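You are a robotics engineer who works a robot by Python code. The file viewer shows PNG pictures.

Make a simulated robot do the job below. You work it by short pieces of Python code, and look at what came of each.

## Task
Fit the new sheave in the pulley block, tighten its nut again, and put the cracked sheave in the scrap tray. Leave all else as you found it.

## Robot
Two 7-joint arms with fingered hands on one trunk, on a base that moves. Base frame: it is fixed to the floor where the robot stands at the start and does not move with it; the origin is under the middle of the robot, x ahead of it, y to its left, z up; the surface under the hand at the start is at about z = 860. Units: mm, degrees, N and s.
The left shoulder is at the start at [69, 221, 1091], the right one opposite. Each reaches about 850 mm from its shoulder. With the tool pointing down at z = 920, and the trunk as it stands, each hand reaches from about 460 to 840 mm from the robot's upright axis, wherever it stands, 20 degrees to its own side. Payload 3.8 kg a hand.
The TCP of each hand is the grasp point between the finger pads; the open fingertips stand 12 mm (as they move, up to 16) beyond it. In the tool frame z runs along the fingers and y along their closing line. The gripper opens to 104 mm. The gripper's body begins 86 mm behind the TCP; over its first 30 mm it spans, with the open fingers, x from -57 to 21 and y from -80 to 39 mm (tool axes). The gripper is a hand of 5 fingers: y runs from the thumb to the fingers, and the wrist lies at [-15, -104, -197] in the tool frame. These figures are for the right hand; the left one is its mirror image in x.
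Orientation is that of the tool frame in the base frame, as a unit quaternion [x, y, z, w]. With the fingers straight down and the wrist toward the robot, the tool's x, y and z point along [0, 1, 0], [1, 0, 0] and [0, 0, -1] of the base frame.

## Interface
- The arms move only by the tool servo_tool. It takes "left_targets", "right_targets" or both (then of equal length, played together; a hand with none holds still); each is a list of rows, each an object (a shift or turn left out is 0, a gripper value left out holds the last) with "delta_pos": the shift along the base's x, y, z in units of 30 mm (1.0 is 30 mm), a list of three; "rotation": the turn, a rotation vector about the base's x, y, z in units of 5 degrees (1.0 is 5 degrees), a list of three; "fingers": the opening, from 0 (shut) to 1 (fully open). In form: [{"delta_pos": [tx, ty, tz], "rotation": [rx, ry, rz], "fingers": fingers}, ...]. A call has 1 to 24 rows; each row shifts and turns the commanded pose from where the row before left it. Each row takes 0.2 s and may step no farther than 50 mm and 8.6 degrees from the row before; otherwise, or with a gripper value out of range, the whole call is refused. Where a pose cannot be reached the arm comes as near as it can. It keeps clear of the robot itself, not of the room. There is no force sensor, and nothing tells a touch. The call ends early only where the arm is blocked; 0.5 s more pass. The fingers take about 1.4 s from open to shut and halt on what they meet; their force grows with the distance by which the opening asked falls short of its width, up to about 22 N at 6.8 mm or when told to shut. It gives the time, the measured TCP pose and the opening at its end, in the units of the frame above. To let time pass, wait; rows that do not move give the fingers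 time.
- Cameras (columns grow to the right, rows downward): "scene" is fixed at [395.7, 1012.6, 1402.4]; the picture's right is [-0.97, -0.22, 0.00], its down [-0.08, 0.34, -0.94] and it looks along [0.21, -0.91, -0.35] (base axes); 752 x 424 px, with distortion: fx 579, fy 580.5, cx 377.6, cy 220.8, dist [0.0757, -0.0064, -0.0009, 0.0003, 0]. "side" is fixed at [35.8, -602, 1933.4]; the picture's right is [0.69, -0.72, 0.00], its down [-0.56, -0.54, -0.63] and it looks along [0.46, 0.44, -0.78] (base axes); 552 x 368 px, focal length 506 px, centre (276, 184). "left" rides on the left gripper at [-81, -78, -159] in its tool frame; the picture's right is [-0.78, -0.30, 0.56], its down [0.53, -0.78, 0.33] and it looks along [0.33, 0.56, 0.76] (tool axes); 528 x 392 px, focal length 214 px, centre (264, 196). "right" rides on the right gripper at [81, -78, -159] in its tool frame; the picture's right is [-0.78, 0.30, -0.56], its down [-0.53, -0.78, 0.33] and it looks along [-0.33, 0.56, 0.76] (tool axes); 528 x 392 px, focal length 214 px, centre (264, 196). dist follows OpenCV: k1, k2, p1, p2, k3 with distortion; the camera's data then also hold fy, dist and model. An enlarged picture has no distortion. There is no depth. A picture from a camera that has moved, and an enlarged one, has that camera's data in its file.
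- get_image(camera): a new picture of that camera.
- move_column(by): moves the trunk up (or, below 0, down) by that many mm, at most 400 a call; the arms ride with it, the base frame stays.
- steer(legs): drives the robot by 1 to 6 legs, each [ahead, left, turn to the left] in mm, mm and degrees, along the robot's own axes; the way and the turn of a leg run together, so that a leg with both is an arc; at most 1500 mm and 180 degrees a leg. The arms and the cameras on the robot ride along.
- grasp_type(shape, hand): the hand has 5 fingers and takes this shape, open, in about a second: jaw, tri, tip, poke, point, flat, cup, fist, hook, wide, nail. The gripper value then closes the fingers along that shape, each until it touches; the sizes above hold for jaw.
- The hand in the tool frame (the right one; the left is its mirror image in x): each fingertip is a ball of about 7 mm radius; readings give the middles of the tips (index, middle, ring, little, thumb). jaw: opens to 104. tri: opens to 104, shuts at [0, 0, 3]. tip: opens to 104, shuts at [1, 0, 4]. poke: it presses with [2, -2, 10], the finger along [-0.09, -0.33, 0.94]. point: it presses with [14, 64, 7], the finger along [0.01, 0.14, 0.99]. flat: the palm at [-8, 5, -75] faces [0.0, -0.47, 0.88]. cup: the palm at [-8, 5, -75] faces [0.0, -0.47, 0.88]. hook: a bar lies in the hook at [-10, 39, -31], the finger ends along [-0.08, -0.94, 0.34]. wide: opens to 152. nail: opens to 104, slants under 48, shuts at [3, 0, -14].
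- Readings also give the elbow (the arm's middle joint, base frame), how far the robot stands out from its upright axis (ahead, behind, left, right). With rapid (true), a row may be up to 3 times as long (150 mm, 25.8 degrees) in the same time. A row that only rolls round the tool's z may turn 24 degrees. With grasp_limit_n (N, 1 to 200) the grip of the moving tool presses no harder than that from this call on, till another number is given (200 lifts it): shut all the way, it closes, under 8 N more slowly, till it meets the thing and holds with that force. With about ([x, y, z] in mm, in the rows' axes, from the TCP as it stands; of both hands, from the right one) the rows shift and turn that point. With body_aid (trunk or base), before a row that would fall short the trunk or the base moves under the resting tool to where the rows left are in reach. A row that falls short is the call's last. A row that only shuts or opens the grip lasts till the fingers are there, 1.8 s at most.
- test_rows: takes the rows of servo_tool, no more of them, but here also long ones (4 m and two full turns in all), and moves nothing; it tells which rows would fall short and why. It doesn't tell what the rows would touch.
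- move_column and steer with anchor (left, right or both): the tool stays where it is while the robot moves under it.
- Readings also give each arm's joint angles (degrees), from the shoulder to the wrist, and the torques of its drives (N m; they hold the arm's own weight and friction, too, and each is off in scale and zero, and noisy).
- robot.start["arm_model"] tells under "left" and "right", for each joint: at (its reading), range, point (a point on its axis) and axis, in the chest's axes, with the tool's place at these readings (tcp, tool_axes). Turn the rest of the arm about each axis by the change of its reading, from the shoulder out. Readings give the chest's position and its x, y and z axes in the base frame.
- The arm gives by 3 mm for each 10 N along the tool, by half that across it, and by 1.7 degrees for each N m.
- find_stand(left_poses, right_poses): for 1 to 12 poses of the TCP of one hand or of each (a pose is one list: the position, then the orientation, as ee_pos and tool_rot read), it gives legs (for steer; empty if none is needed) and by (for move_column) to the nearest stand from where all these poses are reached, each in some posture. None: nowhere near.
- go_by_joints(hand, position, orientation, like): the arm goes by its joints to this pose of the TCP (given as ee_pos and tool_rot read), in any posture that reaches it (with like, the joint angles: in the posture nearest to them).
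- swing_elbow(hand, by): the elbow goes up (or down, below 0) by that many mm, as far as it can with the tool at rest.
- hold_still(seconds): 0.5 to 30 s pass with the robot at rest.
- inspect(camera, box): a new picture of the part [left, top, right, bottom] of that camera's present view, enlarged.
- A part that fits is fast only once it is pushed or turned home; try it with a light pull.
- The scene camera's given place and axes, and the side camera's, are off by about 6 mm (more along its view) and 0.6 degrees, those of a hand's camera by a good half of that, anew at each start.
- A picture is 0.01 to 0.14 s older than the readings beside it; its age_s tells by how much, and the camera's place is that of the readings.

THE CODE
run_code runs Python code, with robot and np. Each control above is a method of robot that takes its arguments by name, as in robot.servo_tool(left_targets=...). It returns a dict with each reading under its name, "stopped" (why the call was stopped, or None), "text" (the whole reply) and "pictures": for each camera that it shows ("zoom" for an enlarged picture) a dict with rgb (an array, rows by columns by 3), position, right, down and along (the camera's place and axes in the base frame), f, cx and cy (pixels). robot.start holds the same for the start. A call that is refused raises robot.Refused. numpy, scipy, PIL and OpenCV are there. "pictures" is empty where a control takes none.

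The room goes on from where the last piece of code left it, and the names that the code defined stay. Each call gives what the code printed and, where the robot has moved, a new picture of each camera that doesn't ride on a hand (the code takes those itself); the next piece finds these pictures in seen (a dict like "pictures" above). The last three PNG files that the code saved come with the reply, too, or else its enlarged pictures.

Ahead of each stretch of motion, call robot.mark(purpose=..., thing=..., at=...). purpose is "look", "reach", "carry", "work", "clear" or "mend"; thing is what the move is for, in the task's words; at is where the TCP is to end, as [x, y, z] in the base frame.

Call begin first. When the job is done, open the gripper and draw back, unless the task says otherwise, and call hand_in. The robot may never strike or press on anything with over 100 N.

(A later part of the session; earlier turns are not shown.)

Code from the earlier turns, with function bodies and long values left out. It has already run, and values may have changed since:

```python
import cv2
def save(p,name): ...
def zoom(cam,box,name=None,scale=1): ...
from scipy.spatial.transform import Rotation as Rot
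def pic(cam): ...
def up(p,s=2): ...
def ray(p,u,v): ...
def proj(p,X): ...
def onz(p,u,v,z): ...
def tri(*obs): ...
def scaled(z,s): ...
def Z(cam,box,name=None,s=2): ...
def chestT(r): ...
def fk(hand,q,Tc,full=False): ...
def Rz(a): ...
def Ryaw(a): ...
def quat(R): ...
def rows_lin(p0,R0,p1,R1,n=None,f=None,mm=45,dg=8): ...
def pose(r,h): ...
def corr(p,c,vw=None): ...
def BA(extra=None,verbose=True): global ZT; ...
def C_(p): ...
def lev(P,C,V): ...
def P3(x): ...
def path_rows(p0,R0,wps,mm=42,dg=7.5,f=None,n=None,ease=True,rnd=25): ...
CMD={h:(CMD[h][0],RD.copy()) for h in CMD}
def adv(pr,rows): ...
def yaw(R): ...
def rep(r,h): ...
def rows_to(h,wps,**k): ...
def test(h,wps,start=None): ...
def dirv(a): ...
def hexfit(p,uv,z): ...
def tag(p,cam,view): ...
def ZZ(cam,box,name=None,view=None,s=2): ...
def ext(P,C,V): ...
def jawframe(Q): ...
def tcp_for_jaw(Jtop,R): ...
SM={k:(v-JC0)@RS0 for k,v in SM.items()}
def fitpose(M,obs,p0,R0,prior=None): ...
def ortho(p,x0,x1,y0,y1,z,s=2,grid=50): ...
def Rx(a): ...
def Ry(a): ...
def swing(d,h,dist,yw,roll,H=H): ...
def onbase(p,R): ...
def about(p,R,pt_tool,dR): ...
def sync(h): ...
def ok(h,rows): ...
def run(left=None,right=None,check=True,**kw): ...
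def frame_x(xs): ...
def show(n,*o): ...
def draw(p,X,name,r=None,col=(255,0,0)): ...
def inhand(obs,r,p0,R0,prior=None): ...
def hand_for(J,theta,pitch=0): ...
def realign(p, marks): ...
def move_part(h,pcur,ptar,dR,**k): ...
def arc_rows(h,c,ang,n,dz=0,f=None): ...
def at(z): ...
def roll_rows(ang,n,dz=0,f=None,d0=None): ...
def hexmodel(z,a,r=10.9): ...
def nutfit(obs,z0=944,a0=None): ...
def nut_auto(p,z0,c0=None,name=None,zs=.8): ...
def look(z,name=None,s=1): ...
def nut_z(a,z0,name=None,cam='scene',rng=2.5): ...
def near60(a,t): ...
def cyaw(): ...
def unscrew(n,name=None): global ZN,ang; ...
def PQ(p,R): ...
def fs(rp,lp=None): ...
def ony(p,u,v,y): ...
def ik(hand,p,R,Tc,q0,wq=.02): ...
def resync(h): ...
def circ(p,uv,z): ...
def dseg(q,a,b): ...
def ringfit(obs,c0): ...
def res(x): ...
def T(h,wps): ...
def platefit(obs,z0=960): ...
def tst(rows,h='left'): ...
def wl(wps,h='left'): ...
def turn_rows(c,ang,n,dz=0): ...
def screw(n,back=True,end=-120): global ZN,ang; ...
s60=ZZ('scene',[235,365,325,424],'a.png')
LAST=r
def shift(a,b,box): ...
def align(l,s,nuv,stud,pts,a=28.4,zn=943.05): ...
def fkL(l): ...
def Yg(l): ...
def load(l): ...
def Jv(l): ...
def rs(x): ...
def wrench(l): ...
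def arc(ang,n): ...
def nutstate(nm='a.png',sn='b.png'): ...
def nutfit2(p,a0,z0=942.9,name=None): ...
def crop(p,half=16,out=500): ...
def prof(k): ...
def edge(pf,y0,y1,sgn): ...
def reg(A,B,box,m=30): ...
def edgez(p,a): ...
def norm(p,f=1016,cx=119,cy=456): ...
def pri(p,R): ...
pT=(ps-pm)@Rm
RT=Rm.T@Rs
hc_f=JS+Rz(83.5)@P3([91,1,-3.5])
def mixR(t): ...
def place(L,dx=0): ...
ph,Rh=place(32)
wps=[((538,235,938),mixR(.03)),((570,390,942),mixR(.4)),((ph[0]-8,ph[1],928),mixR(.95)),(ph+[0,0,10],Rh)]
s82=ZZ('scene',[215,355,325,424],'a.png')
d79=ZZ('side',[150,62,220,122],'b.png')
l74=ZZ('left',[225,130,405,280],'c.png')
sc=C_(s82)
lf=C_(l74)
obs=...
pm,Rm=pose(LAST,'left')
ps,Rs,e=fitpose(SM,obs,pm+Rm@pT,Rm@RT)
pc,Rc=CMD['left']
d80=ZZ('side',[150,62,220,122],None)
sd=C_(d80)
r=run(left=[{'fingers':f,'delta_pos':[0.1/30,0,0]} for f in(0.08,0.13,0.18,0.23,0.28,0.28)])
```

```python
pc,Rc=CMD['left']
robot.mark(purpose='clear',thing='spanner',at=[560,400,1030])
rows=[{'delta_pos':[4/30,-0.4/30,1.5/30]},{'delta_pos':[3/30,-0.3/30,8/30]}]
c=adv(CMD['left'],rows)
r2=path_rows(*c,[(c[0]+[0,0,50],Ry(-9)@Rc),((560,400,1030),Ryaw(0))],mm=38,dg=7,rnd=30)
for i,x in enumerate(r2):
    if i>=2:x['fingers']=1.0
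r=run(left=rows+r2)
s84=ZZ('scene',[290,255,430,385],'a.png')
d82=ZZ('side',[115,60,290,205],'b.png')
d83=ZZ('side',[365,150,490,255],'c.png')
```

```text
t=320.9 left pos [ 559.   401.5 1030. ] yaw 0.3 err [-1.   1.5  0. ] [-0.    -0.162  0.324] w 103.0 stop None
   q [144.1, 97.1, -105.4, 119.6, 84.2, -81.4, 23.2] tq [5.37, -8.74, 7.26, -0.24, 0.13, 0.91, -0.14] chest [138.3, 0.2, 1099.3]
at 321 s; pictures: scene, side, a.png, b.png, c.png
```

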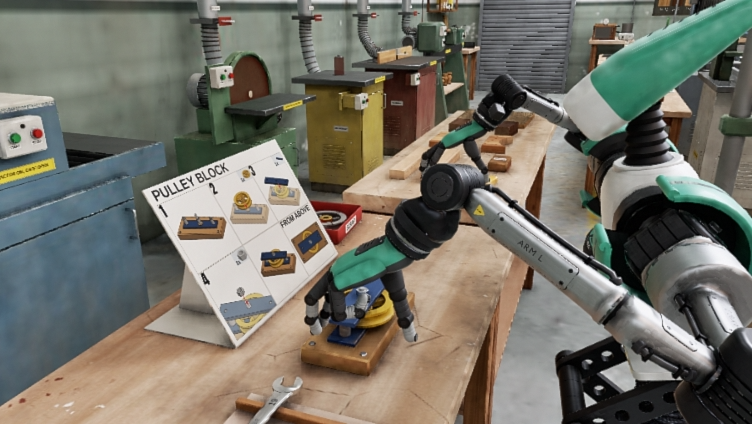

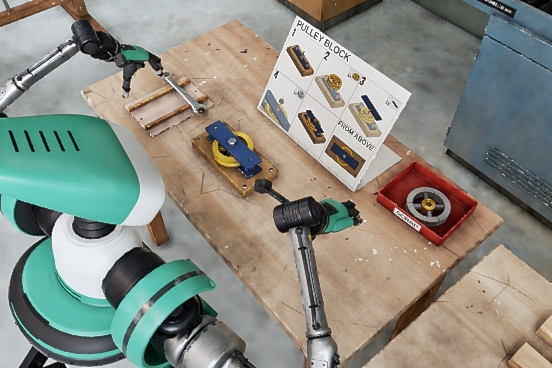

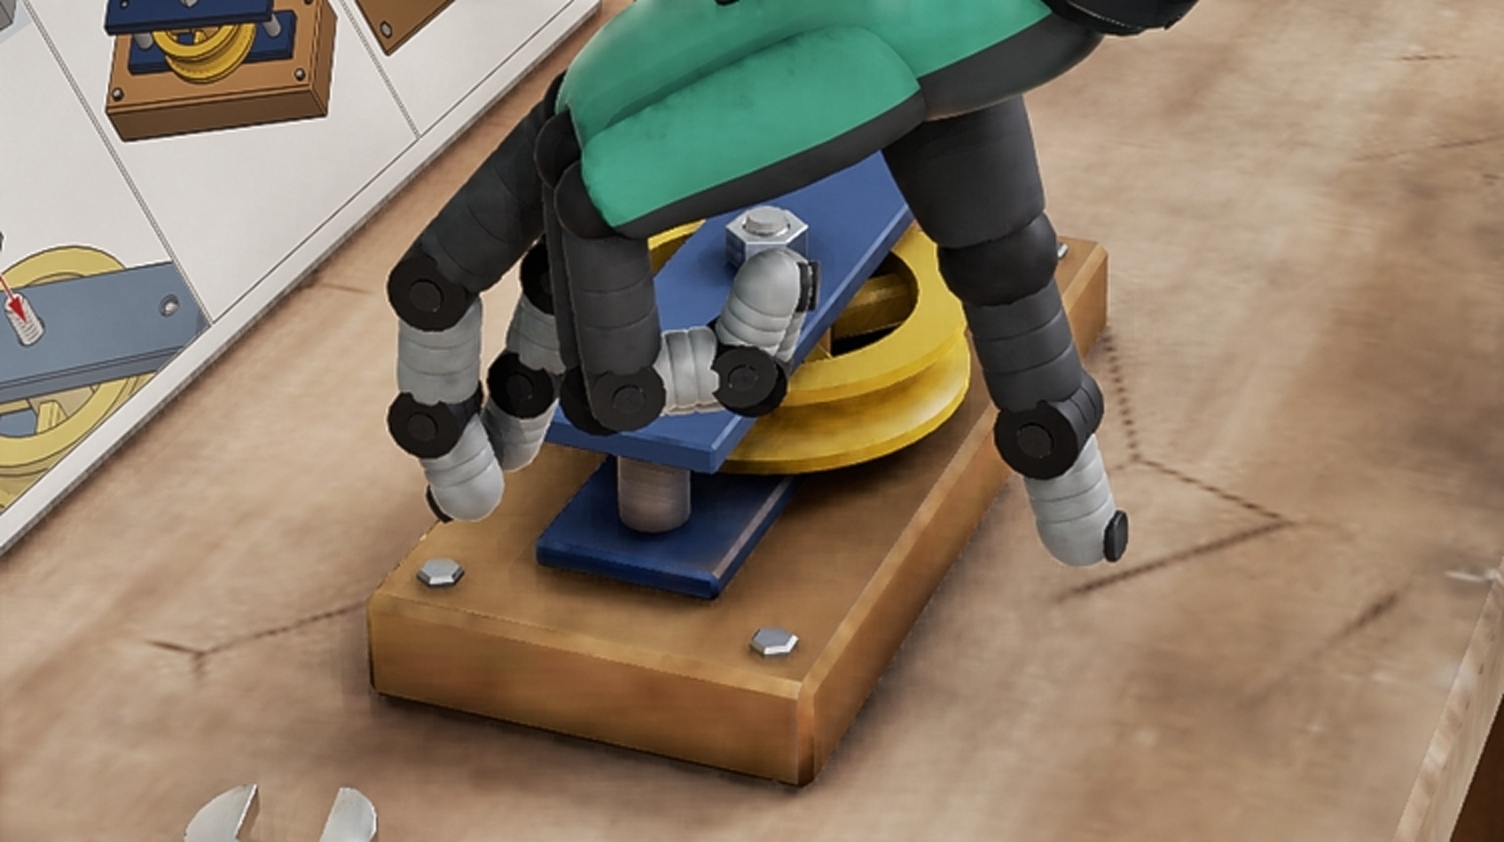

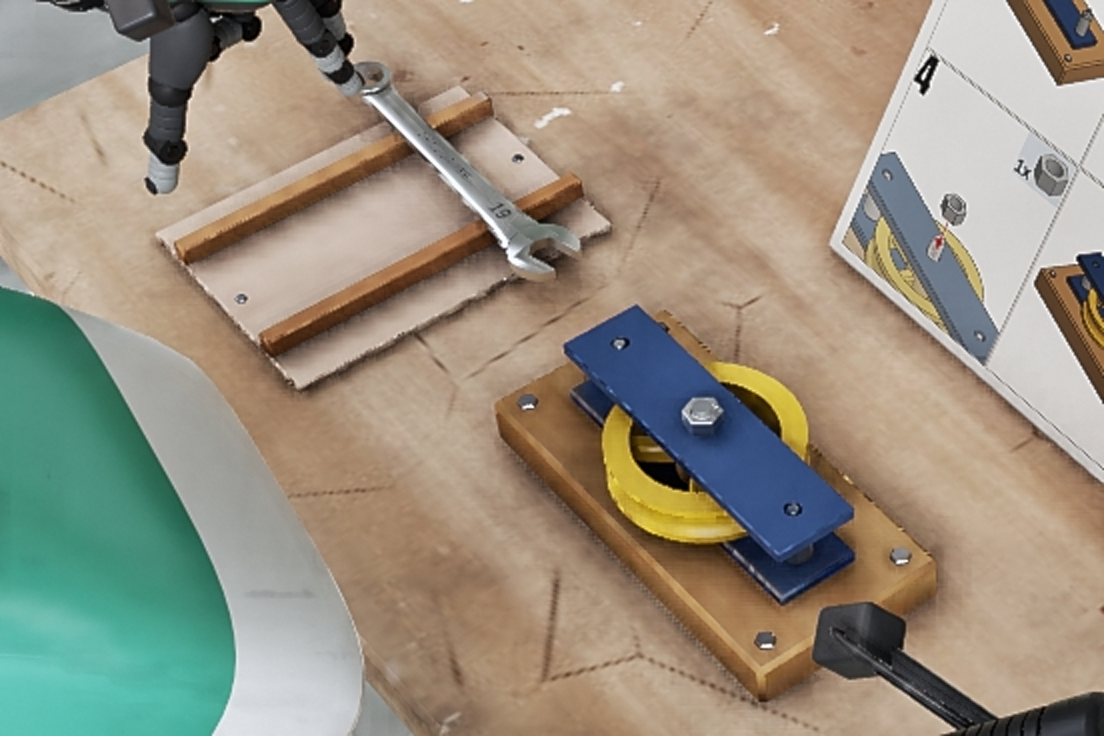

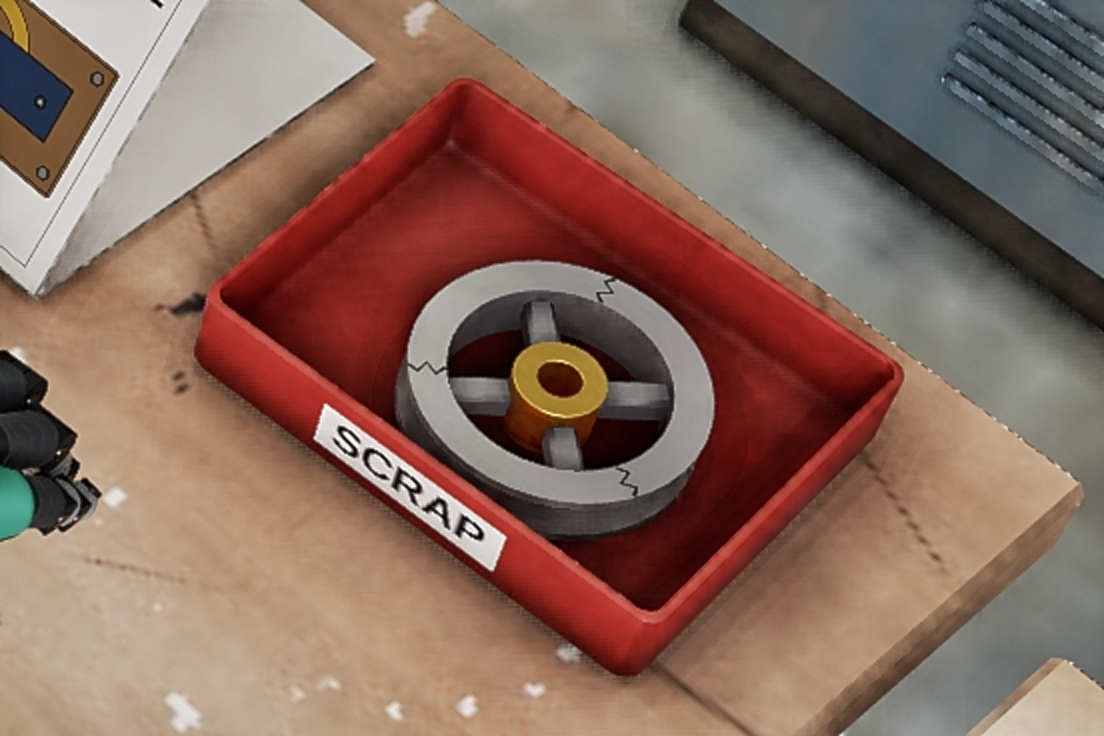

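```python
d84=ZZ('side',[175,110,255,165],'a.png')
print('nut',nut_auto(C_(d84),942.8))
s85=ZZ('scene',[235,365,325,424],None)
print('jaw shift px vs before',shift(s60,s85,(720,140,1070,380)),'(about 10 px per mm)')
a=robot.start['pictures']['side']['rgb'];b=robot.get_image(camera='side')['pictures']['side']['rgb']
save(cv2.resize(np.hstack([a,b]),None,fx=1.4,fy=1.4,interpolation=cv2.INTER_CUBIC),'b.png')
print(LAST['left_ee_pos'],LAST['right_ee_pos'],LAST['left_width'],LAST['right_width'])
```

```text
nut (np.float64(13.7), array([632.9, 135.6]), np.float64(34.9))
jaw shift px vs before [9.48  7.366] (about 10 px per mm)
[559.0, 401.5, 1030.0] [518.6, -269.2, 1035.7] 103.0 122.1
at 321 s; pictures: a.png, b.png
```

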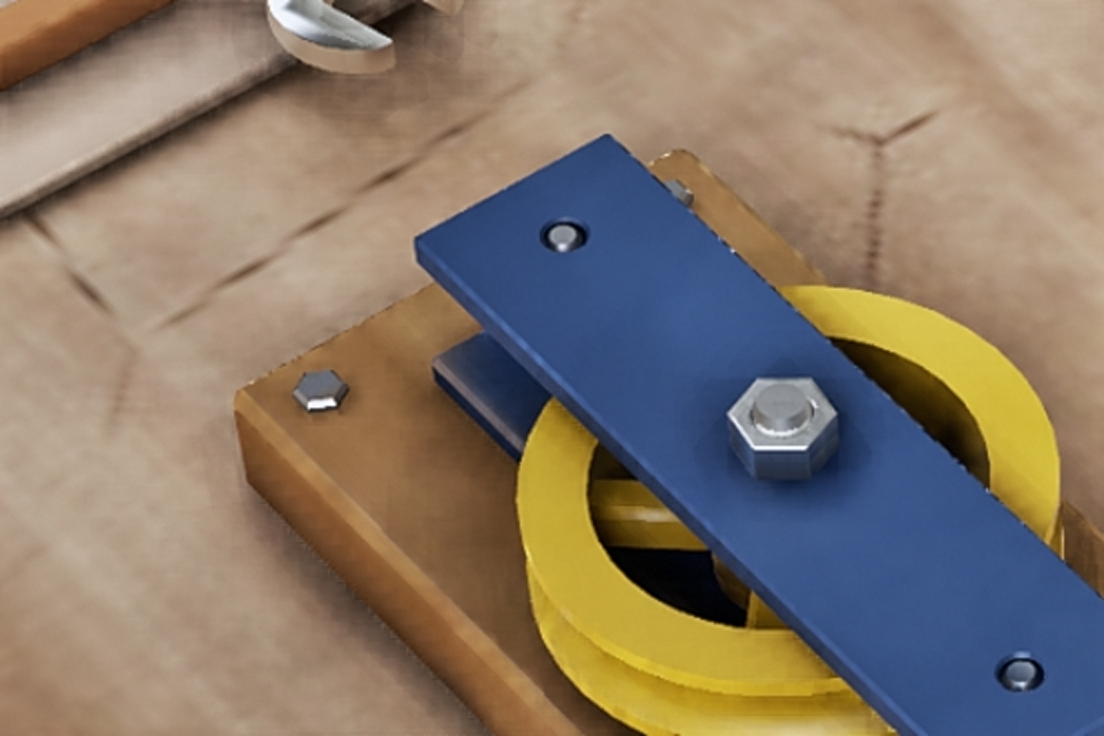

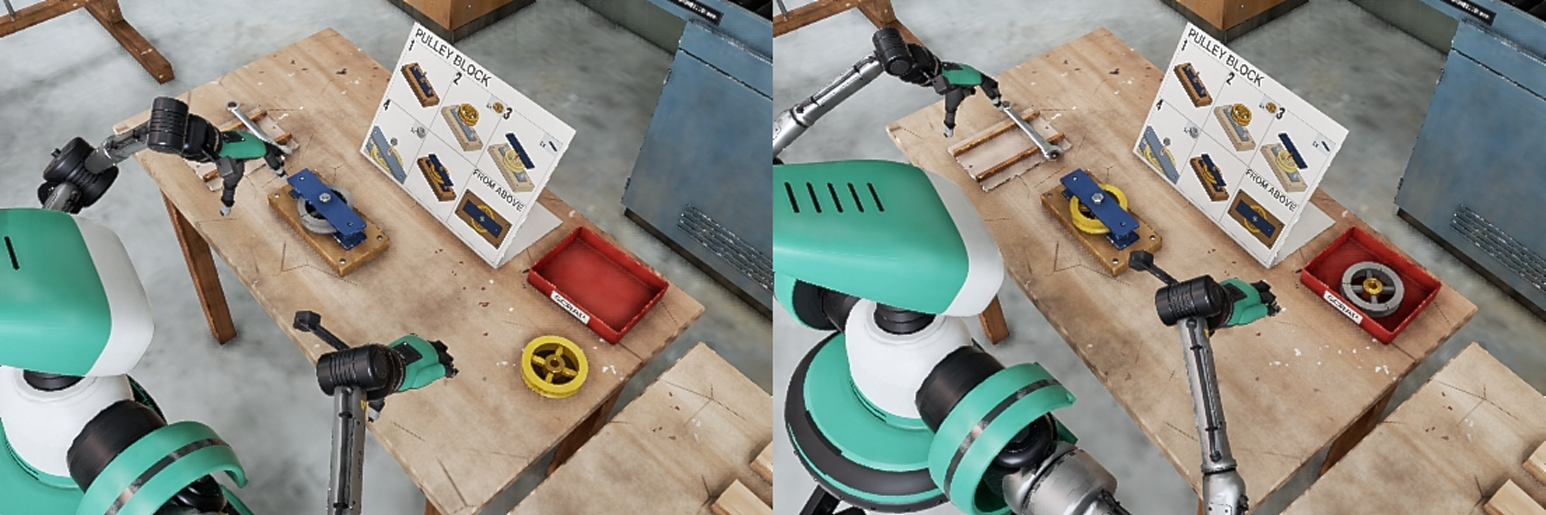

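Request:
hand_in()

```text
Handed in.
```

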